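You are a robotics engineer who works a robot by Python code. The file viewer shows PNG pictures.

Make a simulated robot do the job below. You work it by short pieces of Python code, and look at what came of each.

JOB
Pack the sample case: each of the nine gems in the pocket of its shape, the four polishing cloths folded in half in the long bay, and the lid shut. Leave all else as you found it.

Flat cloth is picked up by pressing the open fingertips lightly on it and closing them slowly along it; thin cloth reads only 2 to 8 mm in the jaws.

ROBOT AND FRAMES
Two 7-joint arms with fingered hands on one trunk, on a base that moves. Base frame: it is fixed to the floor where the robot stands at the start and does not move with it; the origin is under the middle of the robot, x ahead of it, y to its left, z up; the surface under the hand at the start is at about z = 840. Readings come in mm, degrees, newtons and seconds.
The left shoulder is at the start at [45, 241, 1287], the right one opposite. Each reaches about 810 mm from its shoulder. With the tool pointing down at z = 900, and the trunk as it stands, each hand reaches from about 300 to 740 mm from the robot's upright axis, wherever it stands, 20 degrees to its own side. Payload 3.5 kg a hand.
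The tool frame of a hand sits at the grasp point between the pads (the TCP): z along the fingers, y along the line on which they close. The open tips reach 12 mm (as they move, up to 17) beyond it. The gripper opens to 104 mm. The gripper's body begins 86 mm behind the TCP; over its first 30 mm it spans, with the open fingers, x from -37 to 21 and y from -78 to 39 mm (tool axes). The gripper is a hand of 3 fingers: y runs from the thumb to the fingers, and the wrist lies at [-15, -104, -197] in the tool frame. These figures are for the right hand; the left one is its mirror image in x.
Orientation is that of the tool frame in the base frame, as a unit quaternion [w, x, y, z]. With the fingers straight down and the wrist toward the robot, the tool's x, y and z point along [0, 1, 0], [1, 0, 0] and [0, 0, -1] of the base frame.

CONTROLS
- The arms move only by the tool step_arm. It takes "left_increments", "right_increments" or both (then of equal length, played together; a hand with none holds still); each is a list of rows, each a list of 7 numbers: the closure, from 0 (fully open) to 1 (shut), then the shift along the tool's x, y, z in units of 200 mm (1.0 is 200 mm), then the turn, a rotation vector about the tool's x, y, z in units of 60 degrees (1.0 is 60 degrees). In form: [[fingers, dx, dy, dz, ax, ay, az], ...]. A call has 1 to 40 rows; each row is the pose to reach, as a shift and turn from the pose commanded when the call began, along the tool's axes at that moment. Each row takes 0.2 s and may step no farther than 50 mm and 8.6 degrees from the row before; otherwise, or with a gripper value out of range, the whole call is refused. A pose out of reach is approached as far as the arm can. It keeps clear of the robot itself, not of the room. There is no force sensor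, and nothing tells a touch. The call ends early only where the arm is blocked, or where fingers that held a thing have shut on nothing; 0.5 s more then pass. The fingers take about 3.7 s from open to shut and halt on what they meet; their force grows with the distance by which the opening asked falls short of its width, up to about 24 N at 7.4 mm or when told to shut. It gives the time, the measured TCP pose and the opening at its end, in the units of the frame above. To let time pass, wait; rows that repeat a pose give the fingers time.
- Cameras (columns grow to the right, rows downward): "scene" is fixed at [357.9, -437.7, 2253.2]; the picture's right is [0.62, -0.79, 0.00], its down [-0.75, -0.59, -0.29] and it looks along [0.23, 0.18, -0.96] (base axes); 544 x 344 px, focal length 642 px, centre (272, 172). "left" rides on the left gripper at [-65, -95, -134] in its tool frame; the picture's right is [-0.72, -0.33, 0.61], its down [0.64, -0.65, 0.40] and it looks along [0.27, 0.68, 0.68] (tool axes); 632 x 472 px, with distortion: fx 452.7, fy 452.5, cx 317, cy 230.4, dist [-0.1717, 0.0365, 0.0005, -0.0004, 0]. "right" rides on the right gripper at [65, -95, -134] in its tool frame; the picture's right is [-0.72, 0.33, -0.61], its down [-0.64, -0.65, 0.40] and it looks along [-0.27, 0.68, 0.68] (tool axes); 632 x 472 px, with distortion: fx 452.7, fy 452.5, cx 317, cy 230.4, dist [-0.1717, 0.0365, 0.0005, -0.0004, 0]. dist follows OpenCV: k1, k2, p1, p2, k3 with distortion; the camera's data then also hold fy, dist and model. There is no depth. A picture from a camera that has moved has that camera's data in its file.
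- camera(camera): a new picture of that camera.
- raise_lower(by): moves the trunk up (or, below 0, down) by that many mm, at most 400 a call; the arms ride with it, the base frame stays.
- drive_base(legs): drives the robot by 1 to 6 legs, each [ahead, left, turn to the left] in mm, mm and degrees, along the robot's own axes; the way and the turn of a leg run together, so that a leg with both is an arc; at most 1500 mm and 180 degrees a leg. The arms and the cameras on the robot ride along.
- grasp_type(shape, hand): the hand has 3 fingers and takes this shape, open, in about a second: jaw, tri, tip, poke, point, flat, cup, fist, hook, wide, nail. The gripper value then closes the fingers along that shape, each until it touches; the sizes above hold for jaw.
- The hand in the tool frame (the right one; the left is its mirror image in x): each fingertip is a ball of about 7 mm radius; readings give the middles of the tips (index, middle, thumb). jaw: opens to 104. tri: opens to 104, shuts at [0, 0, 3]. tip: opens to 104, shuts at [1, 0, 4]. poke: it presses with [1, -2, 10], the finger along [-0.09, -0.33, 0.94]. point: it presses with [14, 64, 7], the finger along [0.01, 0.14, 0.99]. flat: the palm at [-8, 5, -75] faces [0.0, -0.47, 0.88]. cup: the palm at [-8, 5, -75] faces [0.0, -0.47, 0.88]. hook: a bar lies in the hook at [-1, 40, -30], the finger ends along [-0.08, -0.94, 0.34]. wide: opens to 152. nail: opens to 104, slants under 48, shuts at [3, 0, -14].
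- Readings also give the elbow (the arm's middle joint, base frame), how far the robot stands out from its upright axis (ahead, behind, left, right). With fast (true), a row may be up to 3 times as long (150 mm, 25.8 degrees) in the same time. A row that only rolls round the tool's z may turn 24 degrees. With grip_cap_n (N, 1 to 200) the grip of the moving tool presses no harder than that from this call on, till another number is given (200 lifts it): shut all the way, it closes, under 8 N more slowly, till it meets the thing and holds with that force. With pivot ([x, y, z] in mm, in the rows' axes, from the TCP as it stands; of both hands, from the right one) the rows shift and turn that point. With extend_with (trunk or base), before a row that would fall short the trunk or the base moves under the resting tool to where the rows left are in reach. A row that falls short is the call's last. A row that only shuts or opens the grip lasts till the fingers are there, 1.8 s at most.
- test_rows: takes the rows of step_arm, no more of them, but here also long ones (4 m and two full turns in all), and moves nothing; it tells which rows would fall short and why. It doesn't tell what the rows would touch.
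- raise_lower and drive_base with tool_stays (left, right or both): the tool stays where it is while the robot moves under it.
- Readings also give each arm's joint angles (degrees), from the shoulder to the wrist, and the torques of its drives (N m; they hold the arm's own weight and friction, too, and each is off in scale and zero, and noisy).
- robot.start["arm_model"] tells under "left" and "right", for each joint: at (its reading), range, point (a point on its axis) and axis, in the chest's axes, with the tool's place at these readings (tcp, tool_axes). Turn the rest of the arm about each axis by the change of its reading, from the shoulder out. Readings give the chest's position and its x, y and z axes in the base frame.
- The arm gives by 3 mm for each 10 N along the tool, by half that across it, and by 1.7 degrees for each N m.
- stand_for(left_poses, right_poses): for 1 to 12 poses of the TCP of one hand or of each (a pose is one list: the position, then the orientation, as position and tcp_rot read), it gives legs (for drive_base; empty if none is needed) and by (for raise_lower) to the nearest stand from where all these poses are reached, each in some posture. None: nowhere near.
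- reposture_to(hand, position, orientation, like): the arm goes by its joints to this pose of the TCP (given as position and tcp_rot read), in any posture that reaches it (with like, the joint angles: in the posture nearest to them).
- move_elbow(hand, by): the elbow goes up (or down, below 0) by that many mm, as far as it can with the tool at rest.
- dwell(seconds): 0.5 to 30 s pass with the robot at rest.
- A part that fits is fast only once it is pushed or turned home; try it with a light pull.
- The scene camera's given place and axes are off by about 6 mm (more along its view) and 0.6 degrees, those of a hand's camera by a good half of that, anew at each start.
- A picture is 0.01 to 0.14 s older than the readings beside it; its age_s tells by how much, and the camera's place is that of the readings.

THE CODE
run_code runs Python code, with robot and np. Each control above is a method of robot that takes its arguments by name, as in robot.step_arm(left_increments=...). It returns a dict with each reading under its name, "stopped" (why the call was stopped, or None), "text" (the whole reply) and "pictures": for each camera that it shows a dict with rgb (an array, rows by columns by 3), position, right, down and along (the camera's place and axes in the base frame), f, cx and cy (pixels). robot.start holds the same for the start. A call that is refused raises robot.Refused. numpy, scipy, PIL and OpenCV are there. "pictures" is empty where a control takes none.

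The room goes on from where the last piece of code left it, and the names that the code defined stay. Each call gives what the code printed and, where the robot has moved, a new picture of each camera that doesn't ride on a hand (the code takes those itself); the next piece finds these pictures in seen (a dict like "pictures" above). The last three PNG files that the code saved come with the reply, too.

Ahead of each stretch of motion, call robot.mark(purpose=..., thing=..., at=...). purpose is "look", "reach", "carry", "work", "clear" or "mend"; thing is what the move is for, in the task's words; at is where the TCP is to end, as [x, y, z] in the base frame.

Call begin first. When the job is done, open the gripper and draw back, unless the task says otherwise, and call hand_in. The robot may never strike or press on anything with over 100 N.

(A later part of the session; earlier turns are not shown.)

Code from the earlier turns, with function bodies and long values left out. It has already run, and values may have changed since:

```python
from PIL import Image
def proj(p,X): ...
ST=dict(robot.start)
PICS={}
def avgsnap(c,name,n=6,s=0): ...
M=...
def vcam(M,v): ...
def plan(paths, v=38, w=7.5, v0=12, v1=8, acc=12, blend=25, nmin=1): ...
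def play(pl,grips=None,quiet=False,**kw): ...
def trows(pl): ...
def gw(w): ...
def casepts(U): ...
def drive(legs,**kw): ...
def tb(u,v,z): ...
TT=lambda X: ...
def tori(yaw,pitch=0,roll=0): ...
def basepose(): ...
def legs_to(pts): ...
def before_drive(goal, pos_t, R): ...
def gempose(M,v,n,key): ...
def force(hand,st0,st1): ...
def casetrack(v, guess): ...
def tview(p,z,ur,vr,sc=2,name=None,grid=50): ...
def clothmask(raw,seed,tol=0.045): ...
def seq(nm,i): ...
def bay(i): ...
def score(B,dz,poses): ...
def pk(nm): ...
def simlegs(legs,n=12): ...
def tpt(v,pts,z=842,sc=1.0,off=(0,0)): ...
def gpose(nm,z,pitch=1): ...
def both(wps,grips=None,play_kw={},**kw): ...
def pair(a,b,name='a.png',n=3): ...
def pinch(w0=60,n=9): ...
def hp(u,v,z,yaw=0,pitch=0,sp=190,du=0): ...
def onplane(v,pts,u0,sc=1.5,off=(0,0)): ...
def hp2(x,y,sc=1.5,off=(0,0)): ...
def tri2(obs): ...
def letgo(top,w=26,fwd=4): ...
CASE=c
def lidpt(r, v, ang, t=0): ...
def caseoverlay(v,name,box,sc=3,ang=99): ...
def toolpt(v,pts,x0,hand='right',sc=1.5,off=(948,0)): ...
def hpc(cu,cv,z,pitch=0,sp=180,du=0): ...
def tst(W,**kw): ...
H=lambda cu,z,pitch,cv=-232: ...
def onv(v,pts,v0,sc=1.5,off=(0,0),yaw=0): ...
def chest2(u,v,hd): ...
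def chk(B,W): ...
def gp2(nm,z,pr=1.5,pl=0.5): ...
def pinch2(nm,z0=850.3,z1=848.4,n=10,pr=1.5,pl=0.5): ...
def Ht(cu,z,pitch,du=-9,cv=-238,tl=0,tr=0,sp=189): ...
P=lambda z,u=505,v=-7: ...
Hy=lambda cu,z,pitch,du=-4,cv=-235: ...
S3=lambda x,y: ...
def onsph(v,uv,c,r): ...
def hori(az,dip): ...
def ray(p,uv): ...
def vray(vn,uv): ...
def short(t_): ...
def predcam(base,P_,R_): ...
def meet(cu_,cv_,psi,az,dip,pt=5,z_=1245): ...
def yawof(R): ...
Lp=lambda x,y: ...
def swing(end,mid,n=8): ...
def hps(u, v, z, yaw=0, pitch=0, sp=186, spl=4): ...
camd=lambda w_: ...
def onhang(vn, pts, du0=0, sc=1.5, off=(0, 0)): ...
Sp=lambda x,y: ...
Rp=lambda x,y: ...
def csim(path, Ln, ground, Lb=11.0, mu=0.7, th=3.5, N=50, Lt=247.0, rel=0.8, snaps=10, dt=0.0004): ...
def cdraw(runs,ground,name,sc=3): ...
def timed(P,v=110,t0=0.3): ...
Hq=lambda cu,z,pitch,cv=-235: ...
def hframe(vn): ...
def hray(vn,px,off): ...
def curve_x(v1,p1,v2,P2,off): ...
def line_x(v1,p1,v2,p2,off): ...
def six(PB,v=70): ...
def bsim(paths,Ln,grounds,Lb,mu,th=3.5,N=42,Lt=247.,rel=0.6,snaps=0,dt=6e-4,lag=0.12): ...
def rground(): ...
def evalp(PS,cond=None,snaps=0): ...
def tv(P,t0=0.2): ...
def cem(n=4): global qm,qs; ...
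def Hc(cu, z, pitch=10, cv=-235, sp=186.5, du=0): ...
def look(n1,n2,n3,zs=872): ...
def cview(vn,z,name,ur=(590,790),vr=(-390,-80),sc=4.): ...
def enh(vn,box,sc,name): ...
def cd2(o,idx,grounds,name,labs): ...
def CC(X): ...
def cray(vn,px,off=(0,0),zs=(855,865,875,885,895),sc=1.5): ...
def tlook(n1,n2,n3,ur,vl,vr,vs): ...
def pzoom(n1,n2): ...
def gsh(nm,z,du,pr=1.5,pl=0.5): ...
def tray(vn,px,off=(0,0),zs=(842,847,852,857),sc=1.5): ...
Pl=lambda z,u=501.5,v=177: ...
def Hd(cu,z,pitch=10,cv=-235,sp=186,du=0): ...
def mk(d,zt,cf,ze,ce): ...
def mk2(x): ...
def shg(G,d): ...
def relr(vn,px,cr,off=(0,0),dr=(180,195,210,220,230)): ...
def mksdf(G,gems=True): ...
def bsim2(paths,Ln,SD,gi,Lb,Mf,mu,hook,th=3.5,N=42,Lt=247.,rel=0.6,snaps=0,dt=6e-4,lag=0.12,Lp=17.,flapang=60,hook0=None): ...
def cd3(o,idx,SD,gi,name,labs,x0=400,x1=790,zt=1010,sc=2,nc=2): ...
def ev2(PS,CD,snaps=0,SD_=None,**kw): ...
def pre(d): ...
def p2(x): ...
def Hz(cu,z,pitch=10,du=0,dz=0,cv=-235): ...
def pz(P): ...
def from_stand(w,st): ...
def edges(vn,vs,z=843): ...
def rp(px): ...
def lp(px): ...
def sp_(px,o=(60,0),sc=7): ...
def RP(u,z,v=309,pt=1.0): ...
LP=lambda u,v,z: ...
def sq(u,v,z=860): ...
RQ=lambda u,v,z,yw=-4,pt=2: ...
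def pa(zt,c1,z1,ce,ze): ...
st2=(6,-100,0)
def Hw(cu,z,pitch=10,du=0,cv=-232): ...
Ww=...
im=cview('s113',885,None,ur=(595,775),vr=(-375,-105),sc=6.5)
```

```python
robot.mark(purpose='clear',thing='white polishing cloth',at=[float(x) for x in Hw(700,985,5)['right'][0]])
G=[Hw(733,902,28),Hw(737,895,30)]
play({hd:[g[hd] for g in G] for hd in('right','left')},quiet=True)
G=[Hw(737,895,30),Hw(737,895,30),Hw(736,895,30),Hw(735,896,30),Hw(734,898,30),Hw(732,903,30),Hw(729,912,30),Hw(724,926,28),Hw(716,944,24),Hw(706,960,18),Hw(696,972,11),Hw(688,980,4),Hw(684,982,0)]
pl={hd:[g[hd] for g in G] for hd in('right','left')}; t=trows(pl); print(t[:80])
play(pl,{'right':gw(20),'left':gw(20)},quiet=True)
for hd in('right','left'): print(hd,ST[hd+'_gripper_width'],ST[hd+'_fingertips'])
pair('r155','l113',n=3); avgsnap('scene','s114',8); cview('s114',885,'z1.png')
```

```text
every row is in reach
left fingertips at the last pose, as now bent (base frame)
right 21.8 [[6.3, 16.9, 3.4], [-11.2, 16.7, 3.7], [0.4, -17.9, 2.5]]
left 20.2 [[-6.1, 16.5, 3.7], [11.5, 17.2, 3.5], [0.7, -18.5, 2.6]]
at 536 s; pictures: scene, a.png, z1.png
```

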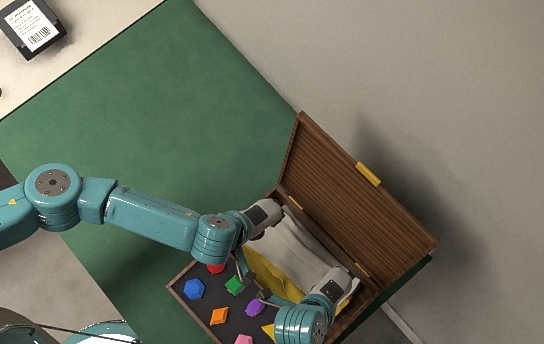

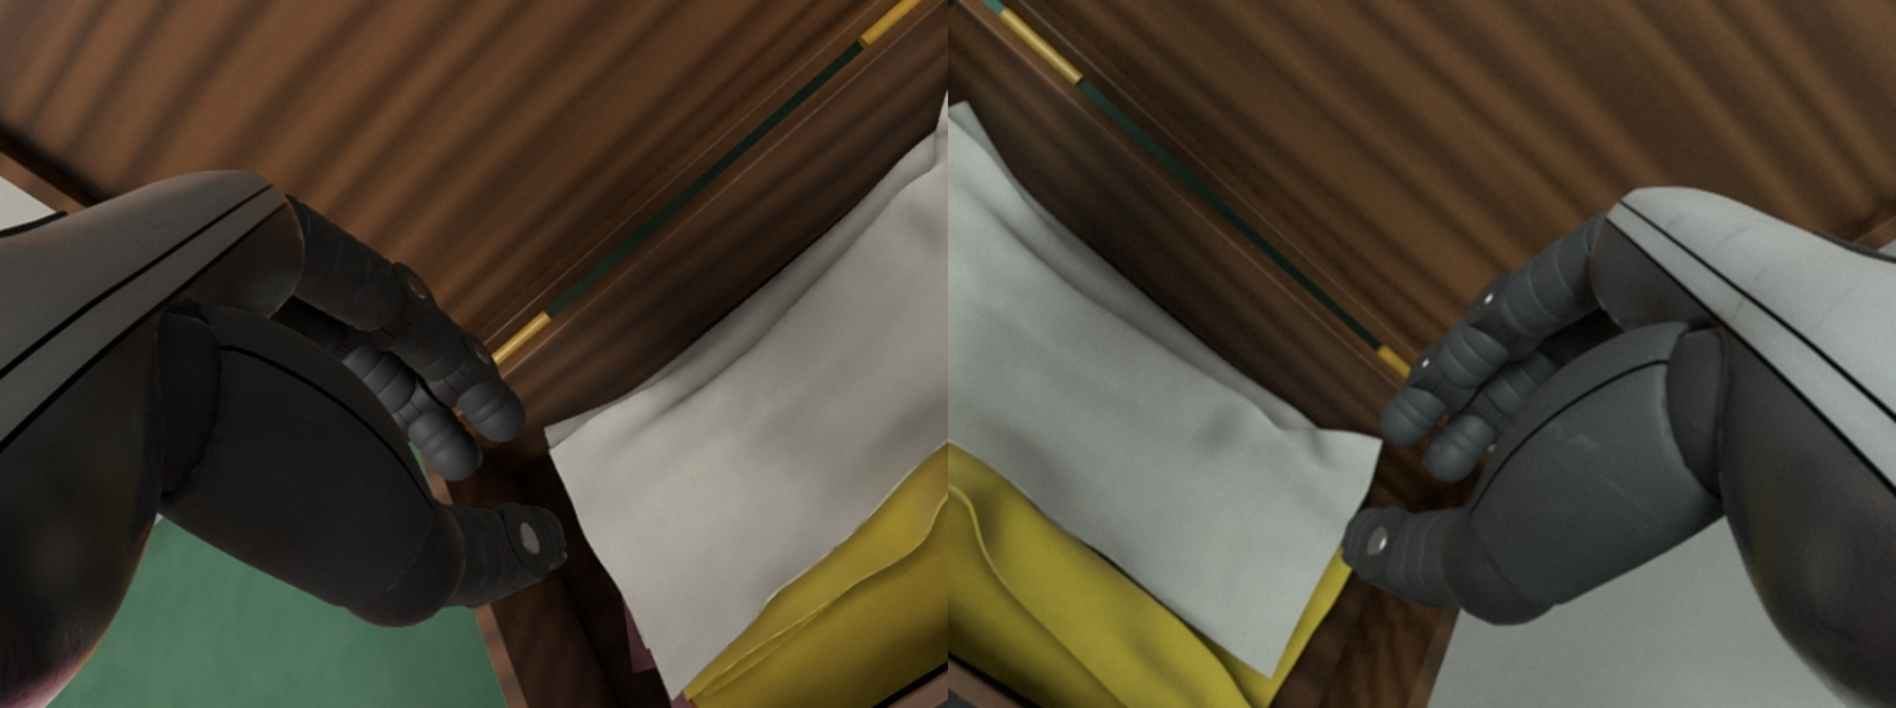

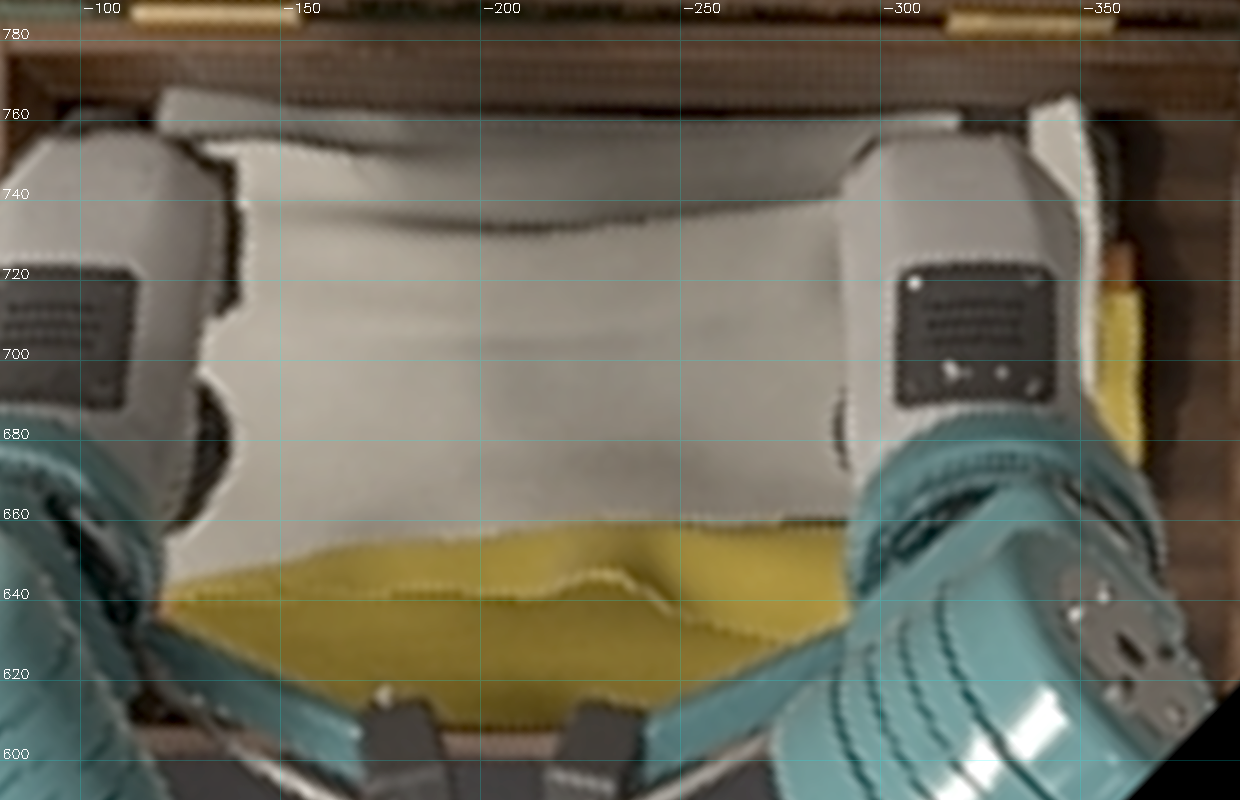

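```python
def cpose(cu,cv,z,pitch=0,yaw=0): return (casepts([[cu,cv,z]])[0],tori(CASE[2]+yaw,pitch))
W=[{'left':cpose(662,-165,965,-14),'right':cpose(680,-370,1040,6)},{'left':cpose(650,-192,918,-30),'right':cpose(680,-410,1110,15)}]
print(tst(W+[{'left':cpose(648,-192,872,-30),'right':W[-1]['right']},{'left':cpose(623,-192,872,-30),'right':W[-1]['right']}])[1][:300])
robot.mark(purpose='mend',thing='yellow polishing cloth (hem drawn back by the white one)',at=[float(x) for x in cpose(648,-192,876)[0]])
pl=plan({hd:[w_[hd] for w_ in W] for hd in('right','left')},v=26,v0=12,v1=8,blend=25); t=trows(pl)
if 'short' not in t:
    play(pl,{'left':1.0},quiet=True)
    print(ST['left_gripper_width'],ST['left_fingertips'])
    pair('r156','l114',n=3); avgsnap('scene','s115',8); cview('s115',880,'z1.png')
```

```text
left hand would fall short: row 5, 6, 7, 8, 9, 10 (row 5: joint 2 at its end (1 is at the shoulder); short by 5.0 mm and 2.0 degrees; the last pose is in reach with the trunk moved by -200.0 mm; with extend_with the robot looks for a place from which the rows are in reach)
left fingertips at the las
at 536 s; pictures: scene
```

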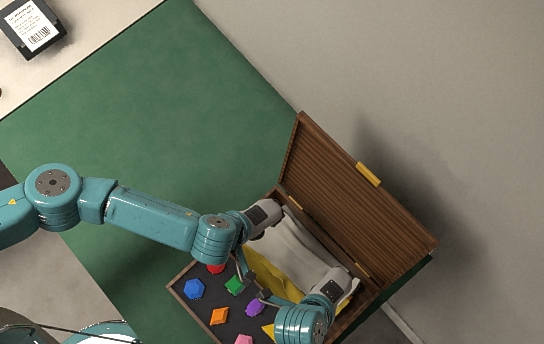

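```python
Lrest=(tb(470,150,1060),tori(0,5))
W=[{'left':cpose(650,-70,1010,0),'right':cpose(668,-275,970,-12)},{'left':Lrest,'right':cpose(650,-190,918,-30)}]
t=tst(W+[{'right':cpose(648,-190,872,-30),'left':Lrest},{'right':cpose(623,-190,872,-30),'left':Lrest}])[1]; print(t[:300])
robot.mark(purpose='mend',thing='yellow polishing cloth (hem drawn back by the white one)',at=[float(x) for x in cpose(648,-190,876)[0]])
if 'short' not in t:
    pl=plan({hd:[w_[hd] for w_ in W] for hd in('right','left')},v=34,v0=14,v1=10,blend=25)
    play(pl,{'right':1.0},quiet=True)
    print(ST['right_gripper_width'],ST['right_fingertips'])
    avgsnap('right','r156',3); avgsnap('scene','s115',8); cview('s115',880,'z1.png'); Image.fromarray(np.array(PICS['r156']['rgb']).astype(np.uint8)).resize((1580,1180),Image.BICUBIC).save('a.png')
```

```text
every row is in reach
left fingertips at the last pose, as now bent (base frame): [[506.0, 41.0, 1058.0], [510.0, 59.0, 1058.0], [474.0, 55.0, 1056.0]]
right fingertips at the last pose, as now bent (base frame): [[501.0, -289.0, 860.0], [499.0, -305.0, 860.0], [471.0, -290.0, 879.0]]
0.0 [[7.3, 2.3, 3.9], [-10.9, 2.7, 2.9], [-1.8, -6.6, 1.7]]
at 538 s; pictures: scene, z1.png, a.png
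```

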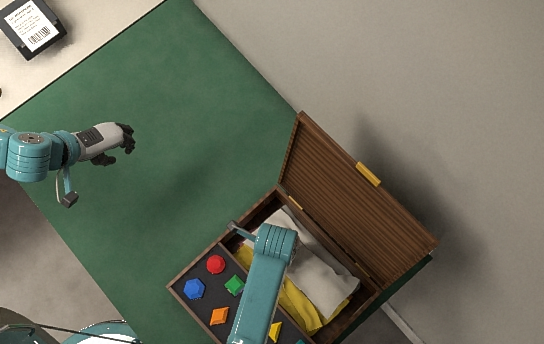

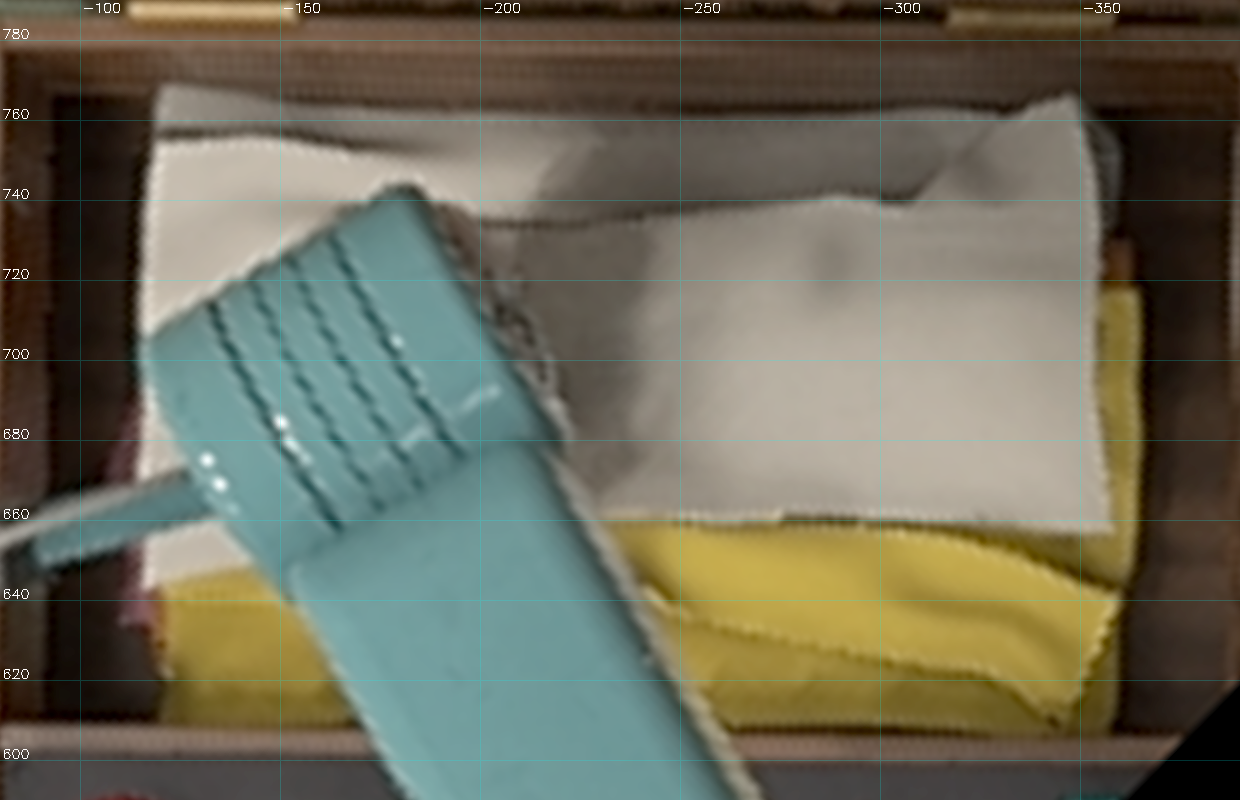

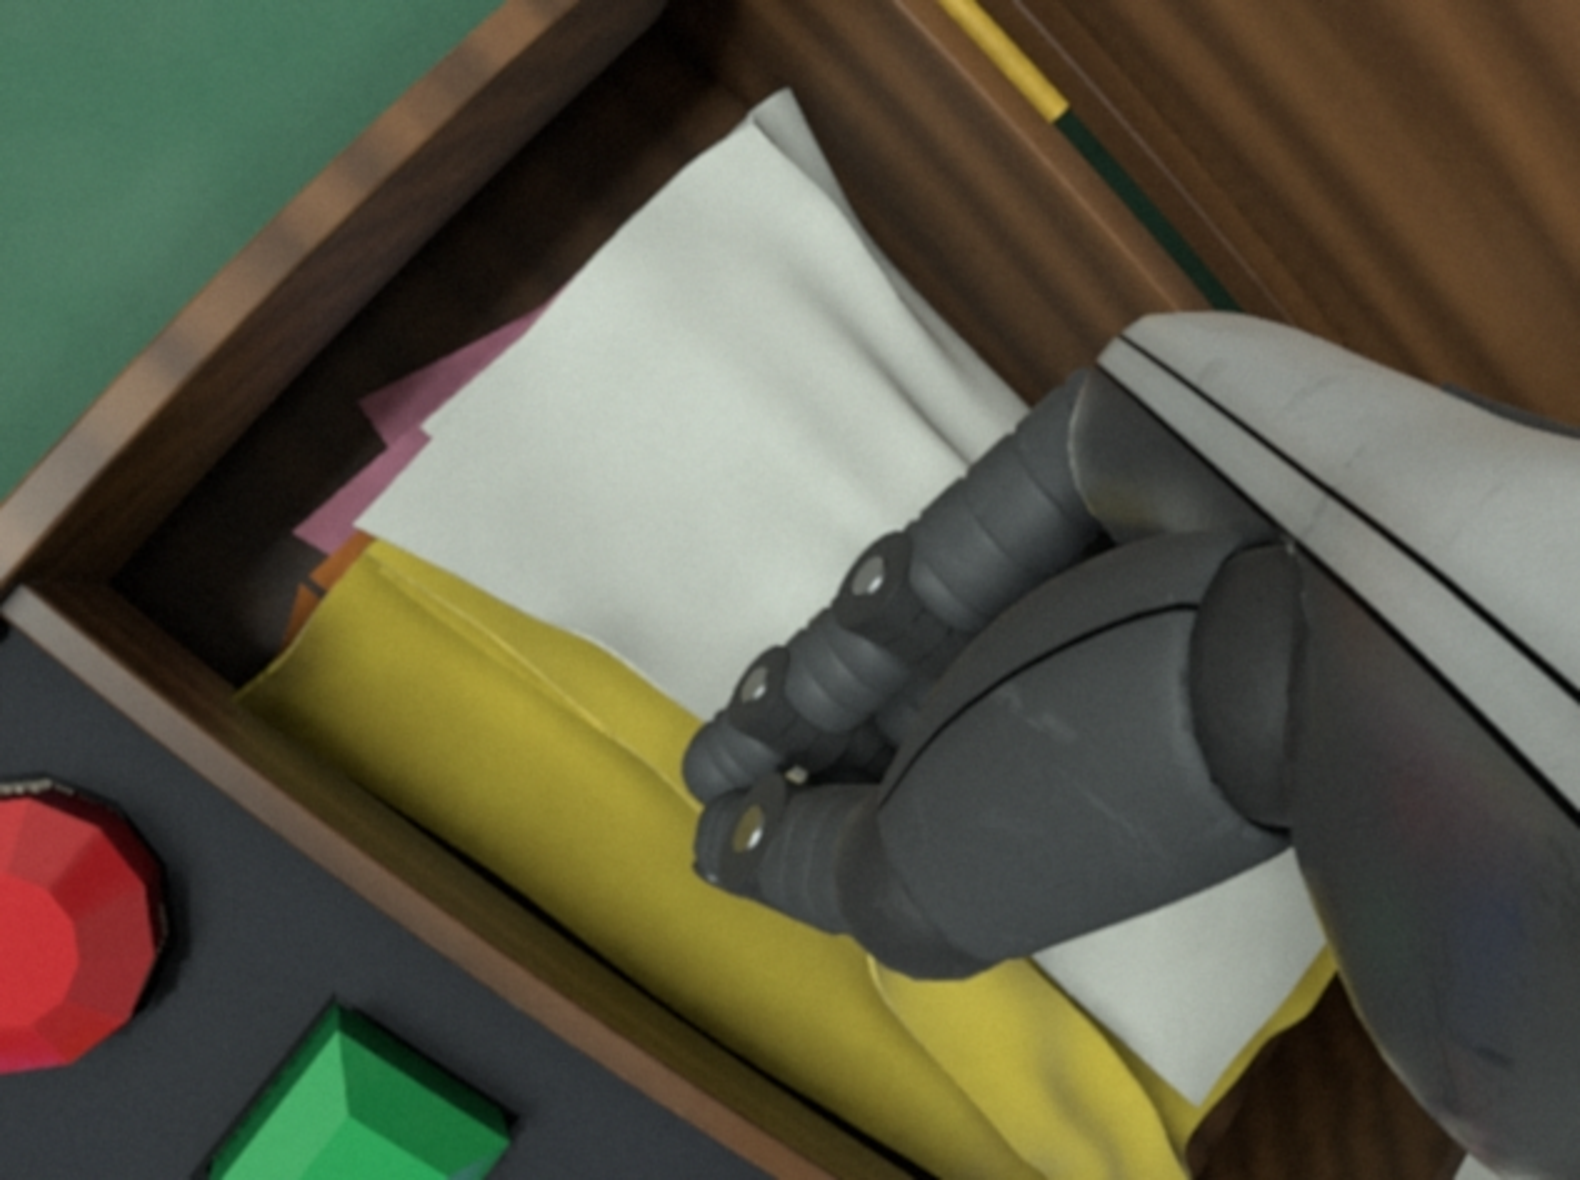

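```python
zs=(865,872,879,886,893)
for px in [(372,545),(520,660),(620,740),(700,805)]: print('r156 hem',cray('r156',px,zs=zs,sc=2.5))
for px in [(690,695),(770,645),(830,605),(880,572),(915,550),(945,492)]: print('l113 hem',cray('l113',px,zs=zs))
for px in [(355,525),(600,645),(700,720)]: print('r156 white',cray('r156',px,zs=zs,sc=2.5))
for px in [(675,698),(770,598),(830,555),(900,487)]: print('l113 white',cray('l113',px,zs=zs))
for px in [(235,692),(420,830),(640,985)]: print('r156 low',cray('r156',px,zs=(850,857,865,872),sc=2.5))
print('white rear left',tri2([('r156',(np.array([790,90])+.5)/2.5-.5),('l113',lp((545,428)))]),tri2([('r156',(np.array([752,120])+.5)/2.5-.5),('l113',lp((550,452)))]))
print('white front left',tri2([('r156',(np.array([355,525])+.5)/2.5-.5),('l113',lp((675,700)))]))
print('white front right',tri2([('r156',(np.array([1200,1103])+.5)/2.5-.5),('r155',rp((1270,678)))]))
print('white rear right',tri2([('s115',proj(vcam(M,'s115'),casepts([[766,-348,880]]))[0]),('r155',rp((1382,438)))]))
```

```text
r156 hem [[645, -118, 865], [644, -118, 872], [644, -118, 879], [644, -118, 886], [643, -119, 893]]
r156 hem [[645, -153, 865], [645, -152, 872], [645, -151, 879], [644, -150, 886], [644, -149, 893]]
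r156 hem [[645, -178, 865], [645, -176, 872], [644, -174, 879], [644, -172, 886], [644, -171, 893]]
r156 hem [[645, -199, 865], [644, -197, 872], [644, -194, 879], [644, -192, 886], [643, -189, 893]]
l113 hem [[641, -122, 865], [640, -125, 872], [639, -127, 879], [637, -130, 886], [636, -132, 893]]
l113 hem [[641, -157, 865], [640, -158, 872], [639, -160, 879], [637, -161, 886], [636, -163, 893]]
l113 hem [[641, -182, 865], [640, -182, 872], [639, -183, 879], [637, -184, 886], [636, -185, 893]]
l113 hem [[641, -202, 865], [640, -202, 872], [638, -202, 879], [637, -202, 886], [636, -202, 893]]
l113 hem [[640, -215, 865], [639, -215, 872], [637, -215, 879], [636, -215, 886], [635, -214, 893]]
l113 hem [[649, -235, 865], [648, -234, 872], [646, -233, 879], [645, -233, 886], [643, -232, 893]]
r156 white [[645, -113, 865], [645, -114, 872], [645, -114, 879], [644, -114, 886], [644, -115, 893]]
r156 white [[657, -163, 865], [656, -162, 872], [656, -160, 879], [655, -159, 886], [654, -158, 893]]
r156 white [[658, -188, 865], [657, -186, 872], [657, -184, 879], [656, -182, 886], [655, -180, 893]]
l113 white [[643, -117, 865], [642, -119, 872], [640, -122, 879], [639, -124, 886], [638, -127, 893]]
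l113 white [[655, -166, 865], [653, -167, 872], [651, -168, 879], [650, -169, 886], [648, -171, 893]]
l113 white [[655, -192, 865], [653, -192, 872], [652, -193, 879], [650, -193, 886], [648, -193, 893]]
l113 white [[660, -224, 865], [658, -224, 872], [656, -224, 879], [654, -223, 886], [652, -223, 893]]
r156 low [[607, -116, 850], [608, -116, 857], [609, -116, 865], [610, -116, 872]]
r156 low [[607, -160, 850], [608, -159, 857], [609, -158, 865], [610, -157, 872]]
r156 low [[607, -218, 850], [608, -215, 857], [609, -212, 865], [610, -209, 872]]
white rear left (array([ 688.4, -106.8,  859.4]), [np.float64(0.7), np.float64(0.7)]) (array([ 672.4, -106.4,  864.9]), [np.float64(0.3), np.float64(0.3)])
white front left (array([ 555.4, -108.7,  853.8]), [np.float64(0.6), np.float64(0.6)])
white front right (array([ 584.9, -353.4,  862.6]), [np.float64(0.9), np.float64(0.9)])
white rear right (array([ 689.9, -336. ,  883.7]), [np.float64(0.0), np.float64(0.0)])
at 538 s; pictures: none, as the robot has not moved
```

```python
pl=plan({'right':[cpose(649,-192,872,-30)]},v=14,v0=10,v1=3,acc=4)
play(pl,quiet=True); print(ST['right_fingertips'],CC(np.array(ST['right_position'])))
avgsnap('right','r157',3); Image.fromarray(np.array(PICS['r157']['rgb']).astype(np.uint8)).resize((1580,1180),Image.BICUBIC).save('a.png')
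```

```text
[[5.6, 2.5, 4.1], [-7.7, 1.2, 4.4], [-0.4, -4.2, 1.5]] [[ 648.87 -191.87  872.3 ]]
at 541 s; pictures: scene, a.png
```

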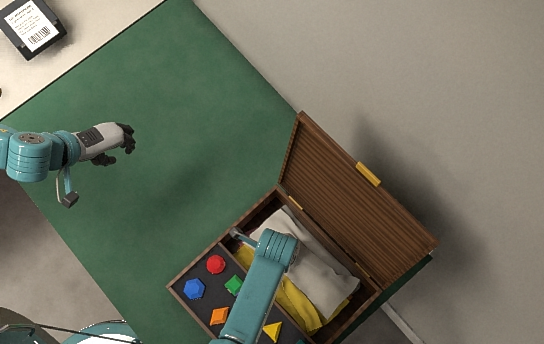

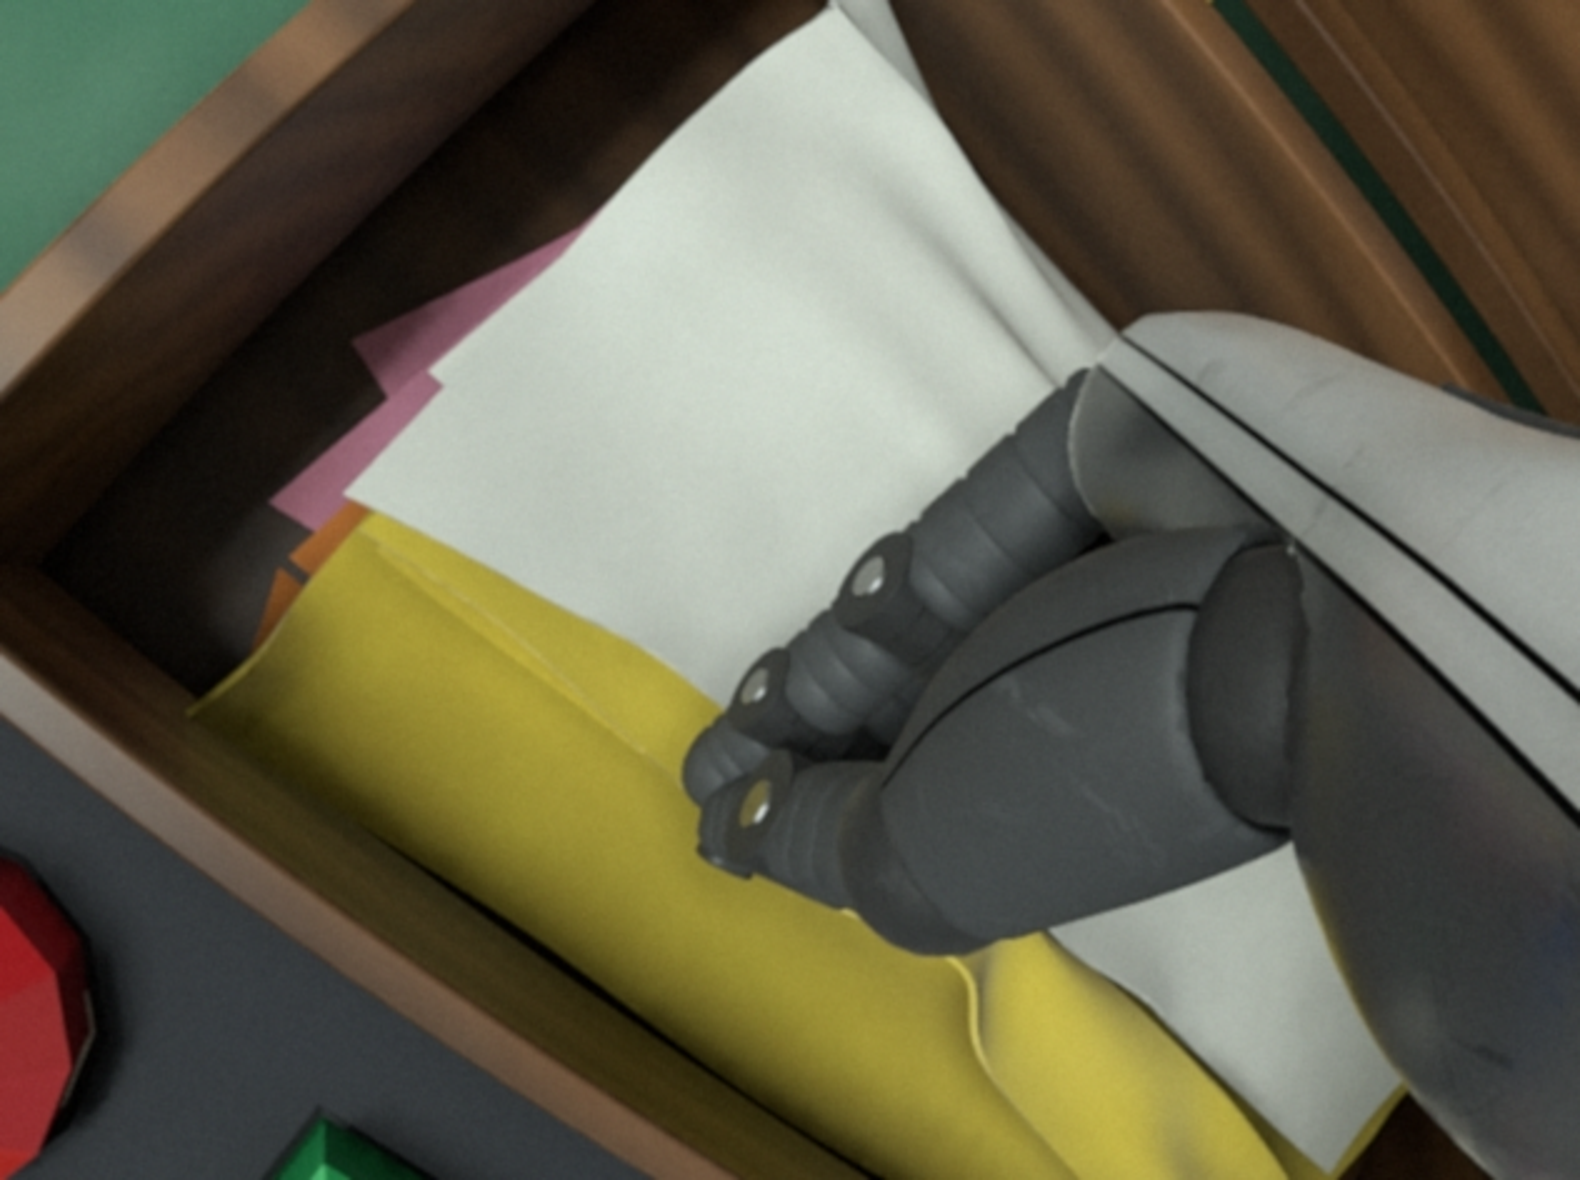

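```python
q=lambda px:(np.array(px,float)+.5)/2.5-.5
def tc(obs):
    X,e=tri2(obs); return CC(tb(*X))[0].round(1),np.round(e,1)
print(tc([('r156',q((355,525))),('r157',q((345,493)))]),tc([('r156',q((235,692))),('r157',q((190,712)))]),tc([('r156',q((1200,1103))),('r157',q((1330,1172)))]),tc([('r156',q((420,428))),('r157',q((428,372)))]))
pl={'right':[cpose(649,-192,z_,-30) for z_ in(870,868.5,867.5)]}
play(pl,quiet=True); print(ST['right_fingertips'],CC(np.array(ST['right_position'])))
avgsnap('right','r158',3); Image.fromarray(np.array(PICS['r158']['rgb']).astype(np.uint8)).resize((1580,1180),Image.BICUBIC).save('a.png')
```

```text
(array([ 645.4, -113.1,  862.9]), array([0.2, 0.2])) (array([ 611.6, -117.2,  890.4]), array([0.4, 0.4])) (array([ 660. , -359.1,  862.8]), array([0.4, 0.4])) (array([ 667.6, -110.2,  859.3]), array([0.1, 0.1]))
[[5.6, 2.5, 4.1], [-6.6, 1.5, 2.9], [-0.4, -4.2, 1.5]] [[ 648.64 -192.41  868.3 ]]
at 545 s; pictures: scene, a.png
```

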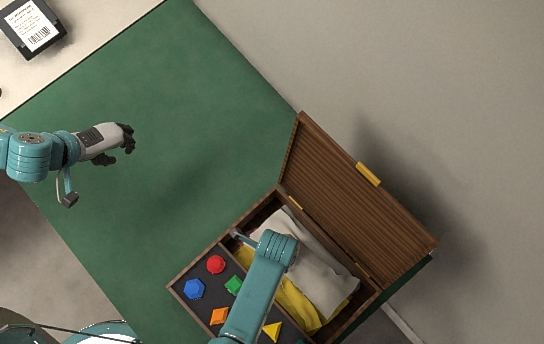

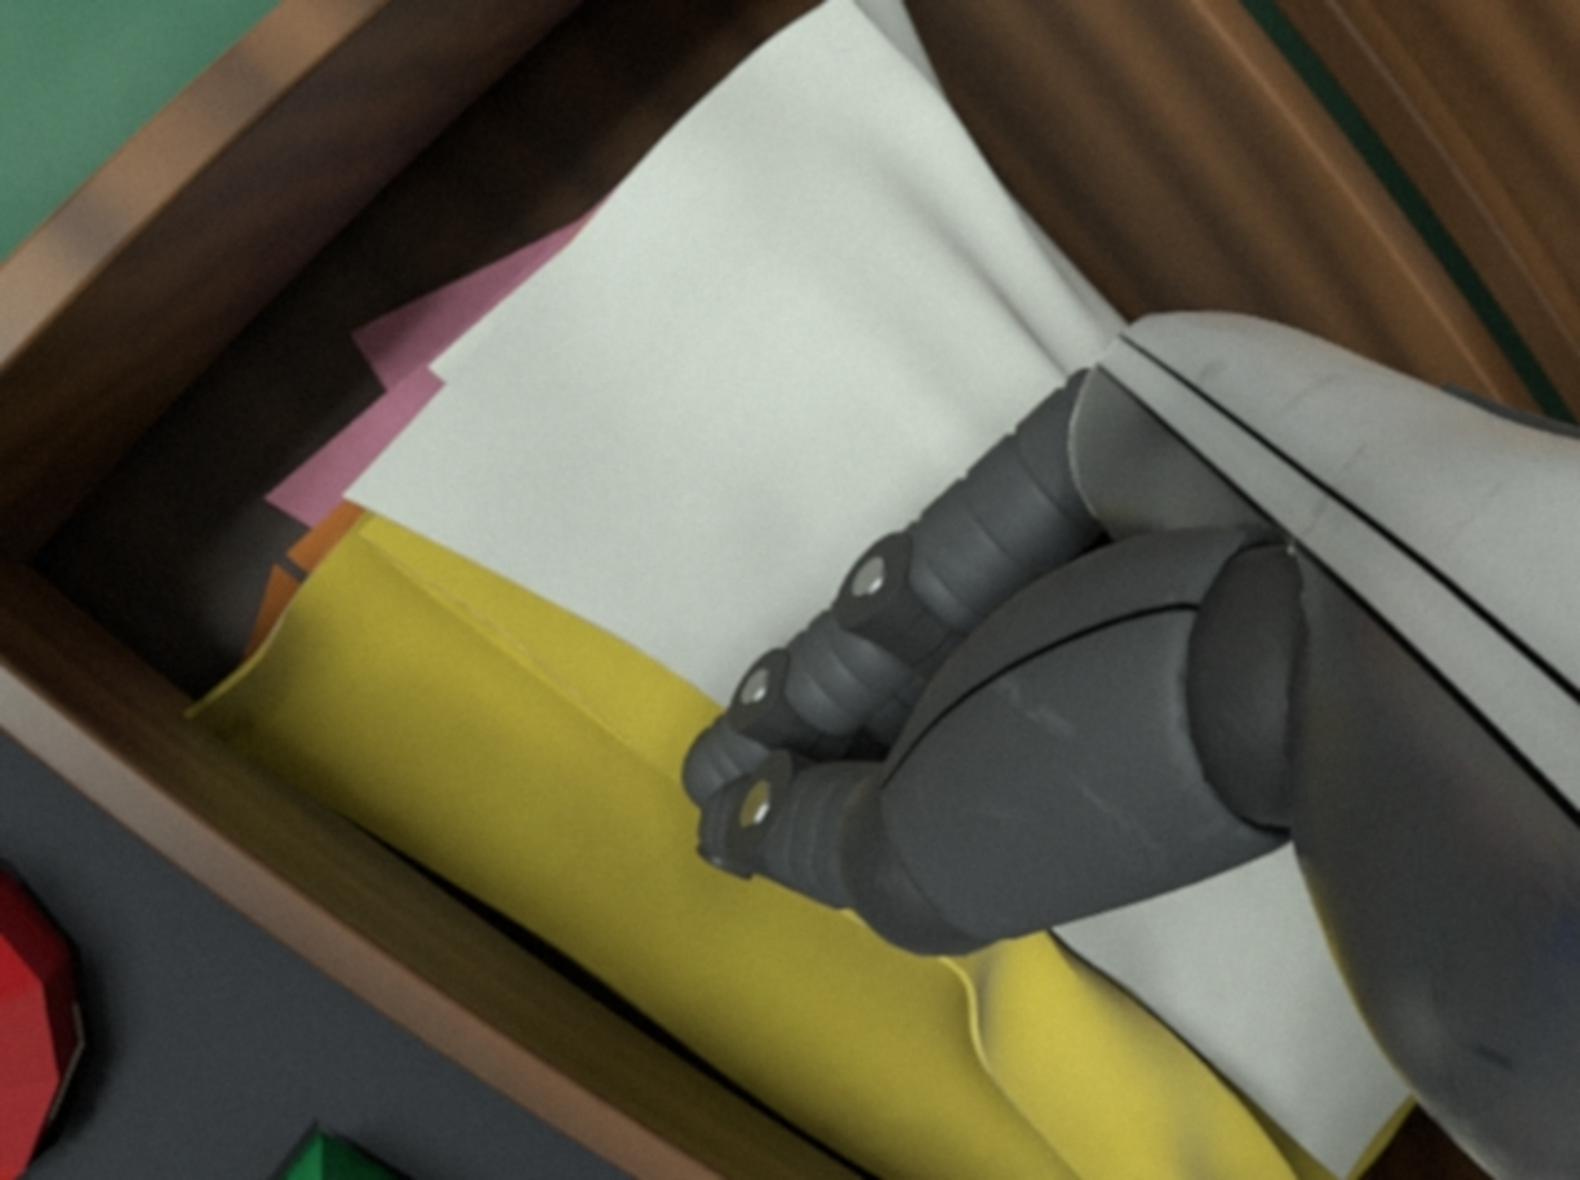

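```python
robot.mark(purpose='mend',thing='yellow polishing cloth (draw the hem forward)',at=[float(x) for x in cpose(624,-192,867.5)[0]])
pl={'right':[cpose(c_,-192,867.3,-30) for c_ in(646,643,640,637)]}
play(pl,quiet=True); print(ST['right_fingertips'],CC(np.array(ST['right_position'])))
avgsnap('right','r159',3); Image.fromarray(np.array(PICS['r159']['rgb']).astype(np.uint8)).resize((1580,1180),Image.BICUBIC).save('a.png')
```

```text
[[5.6, 2.5, 4.1], [-6.6, 1.5, 2.9], [-0.4, -4.2, 1.5]] [[ 636.8  -191.58  867.9 ]]
at 548 s; pictures: scene, a.png
```

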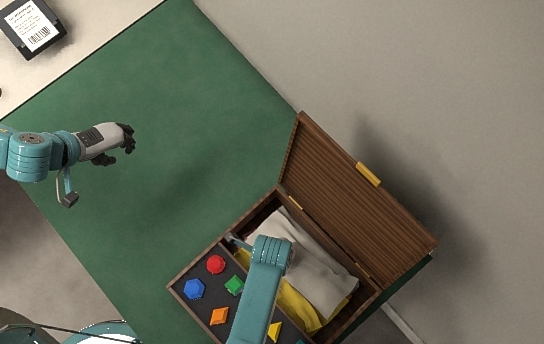

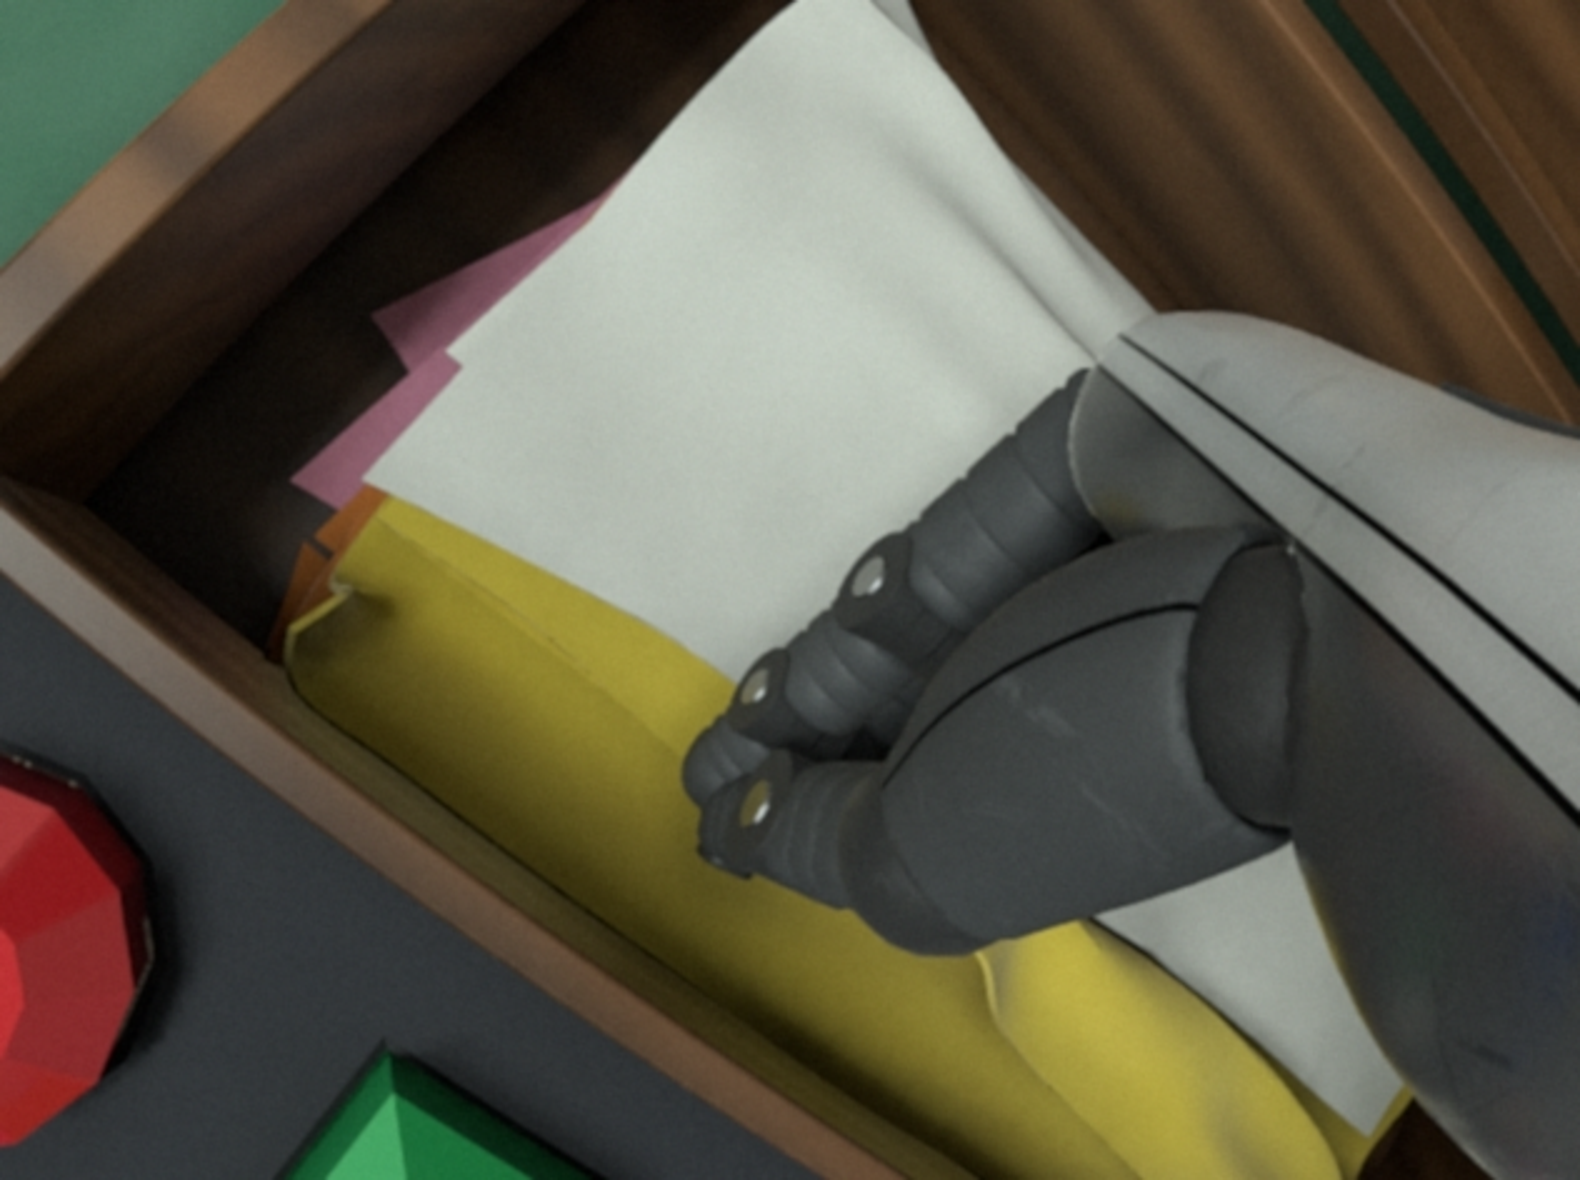

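```python
robot.mark(purpose='clear',thing='yellow polishing cloth',at=[float(x) for x in cpose(660,-215,1000,-5)[0]])
pl=plan({'right':[cpose(641,-192,880,-30),cpose(650,-196,930,-24),cpose(660,-205,985,-10)]},v=26,v0=8,v1=10,acc=8,blend=15)
play(pl,quiet=True)
avgsnap('right','r160',3); Image.fromarray(np.array(PICS['r160']['rgb']).astype(np.uint8)).resize((1580,1180),Image.BICUBIC).save('a.png')
avgsnap('scene','s116',8); cview('s116',870,'z1.png')
```

```text
at 550 s; pictures: scene, a.png, z1.png
```

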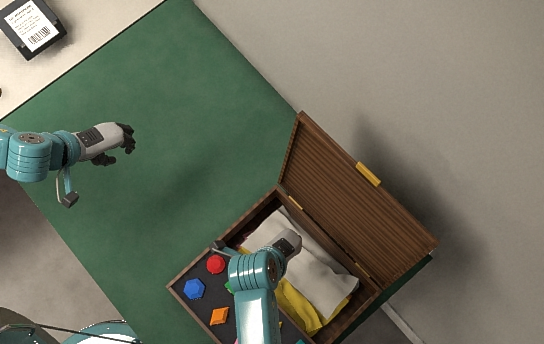

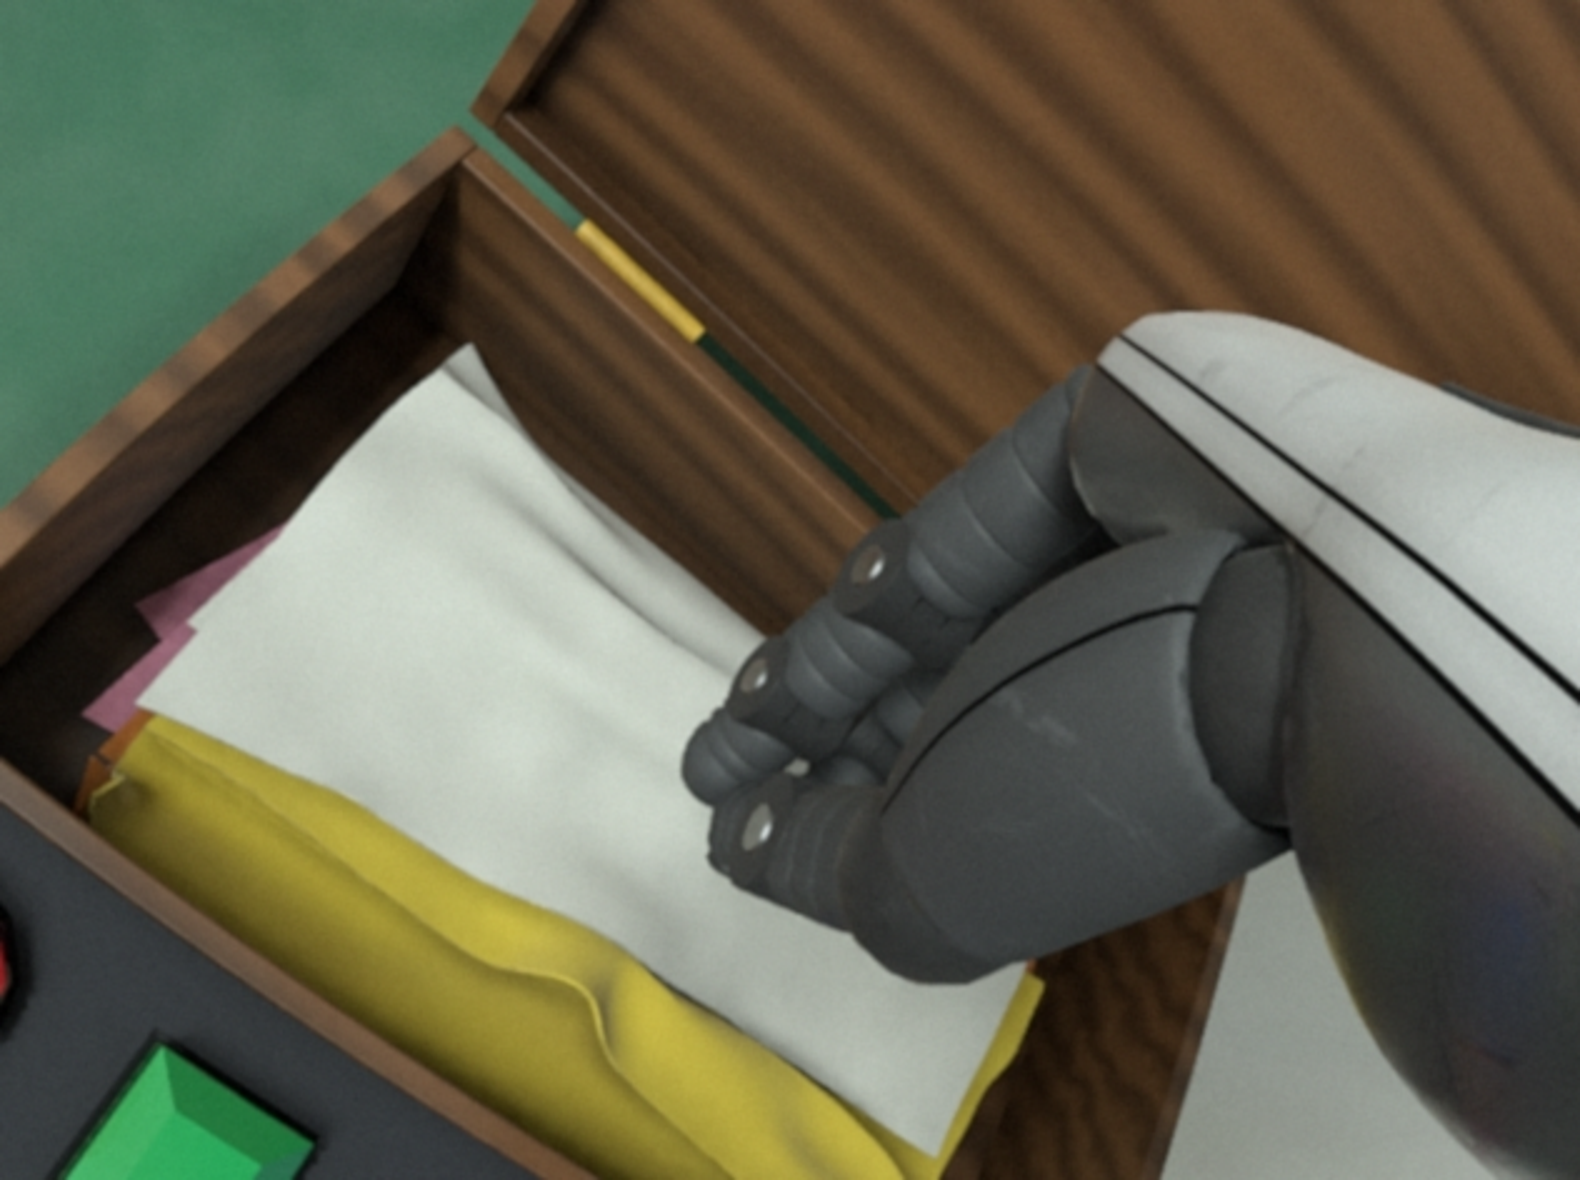

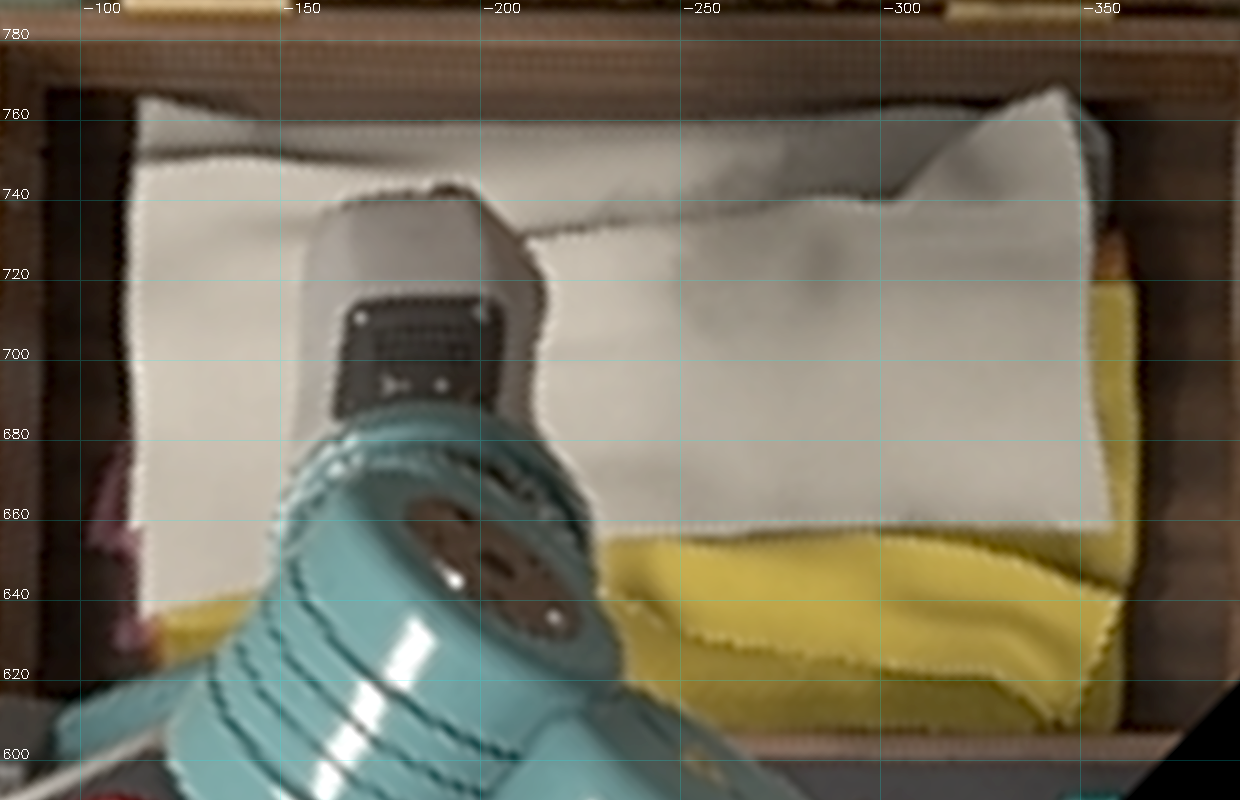

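```python
print('yellow corner',tc([('r159',q((290,630))),('r160',q((92,795)))]),tc([('r159',q((350,595))),('r160',q((120,775)))]),'hem corner',tc([('r159',q((375,520))),('r160',q((145,727)))]))
print('white rear left',tc([('r160',q((470,345))),('s116',proj(vcam(M,'s116'),casepts([[766,-115,870]]))[0])]))
for px in [(480,815),(700,985)]: print('yellow low edge',cray('r159',px,zs=(870,880,890,900,907),sc=2.5))
enh('s116',(335,140,405,210),14,'z1.png'); enh('r153',(480,0,632,90),8,'z2.png')
def Fk(a,p,s_=14,t_=8,cv=-235):
    X=lidpt(322-s_,cv,a,t_); return cpose(X[0],cv,X[2],p)
Wt=[cpose(690,-235,1180,20),cpose(800,-235,1275,25)]+[Fk(a,25+33*(99-a)/99) for a in(99,90,80,70,60,50,40,30,20,10,0)]
print(trows(plan({'right':Wt},blend=5))[:700])
```

```text
yellow corner (array([ 614.2, -120.6,  881.1]), array([0.2, 0.2])) (array([ 622. , -122.6,  873. ]), array([0.7, 0.7])) hem corner (array([ 631.8, -119.7,  877.9]), array([0.2, 0.2]))
white rear left (array([ 767.5, -114.2,  861.1]), array([0.7, 0.7]))
yellow low edge [[609, -156, 870], [610, -154, 880], [611, -152, 890], [612, -150, 900], [612, -149, 907]]
yellow low edge [[608, -199, 870], [609, -194, 880], [610, -189, 890], [611, -185, 900], [611, -182, 907]]
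every row is in reach
right fingertips at the last pose, as now bent (base frame): [[340.0, -310.0, 922.0], [337.0, -328.0, 922.0], [333.0, -318.0, 918.0]]
at 550 s; pictures: scene, z1.png, z2.png
```

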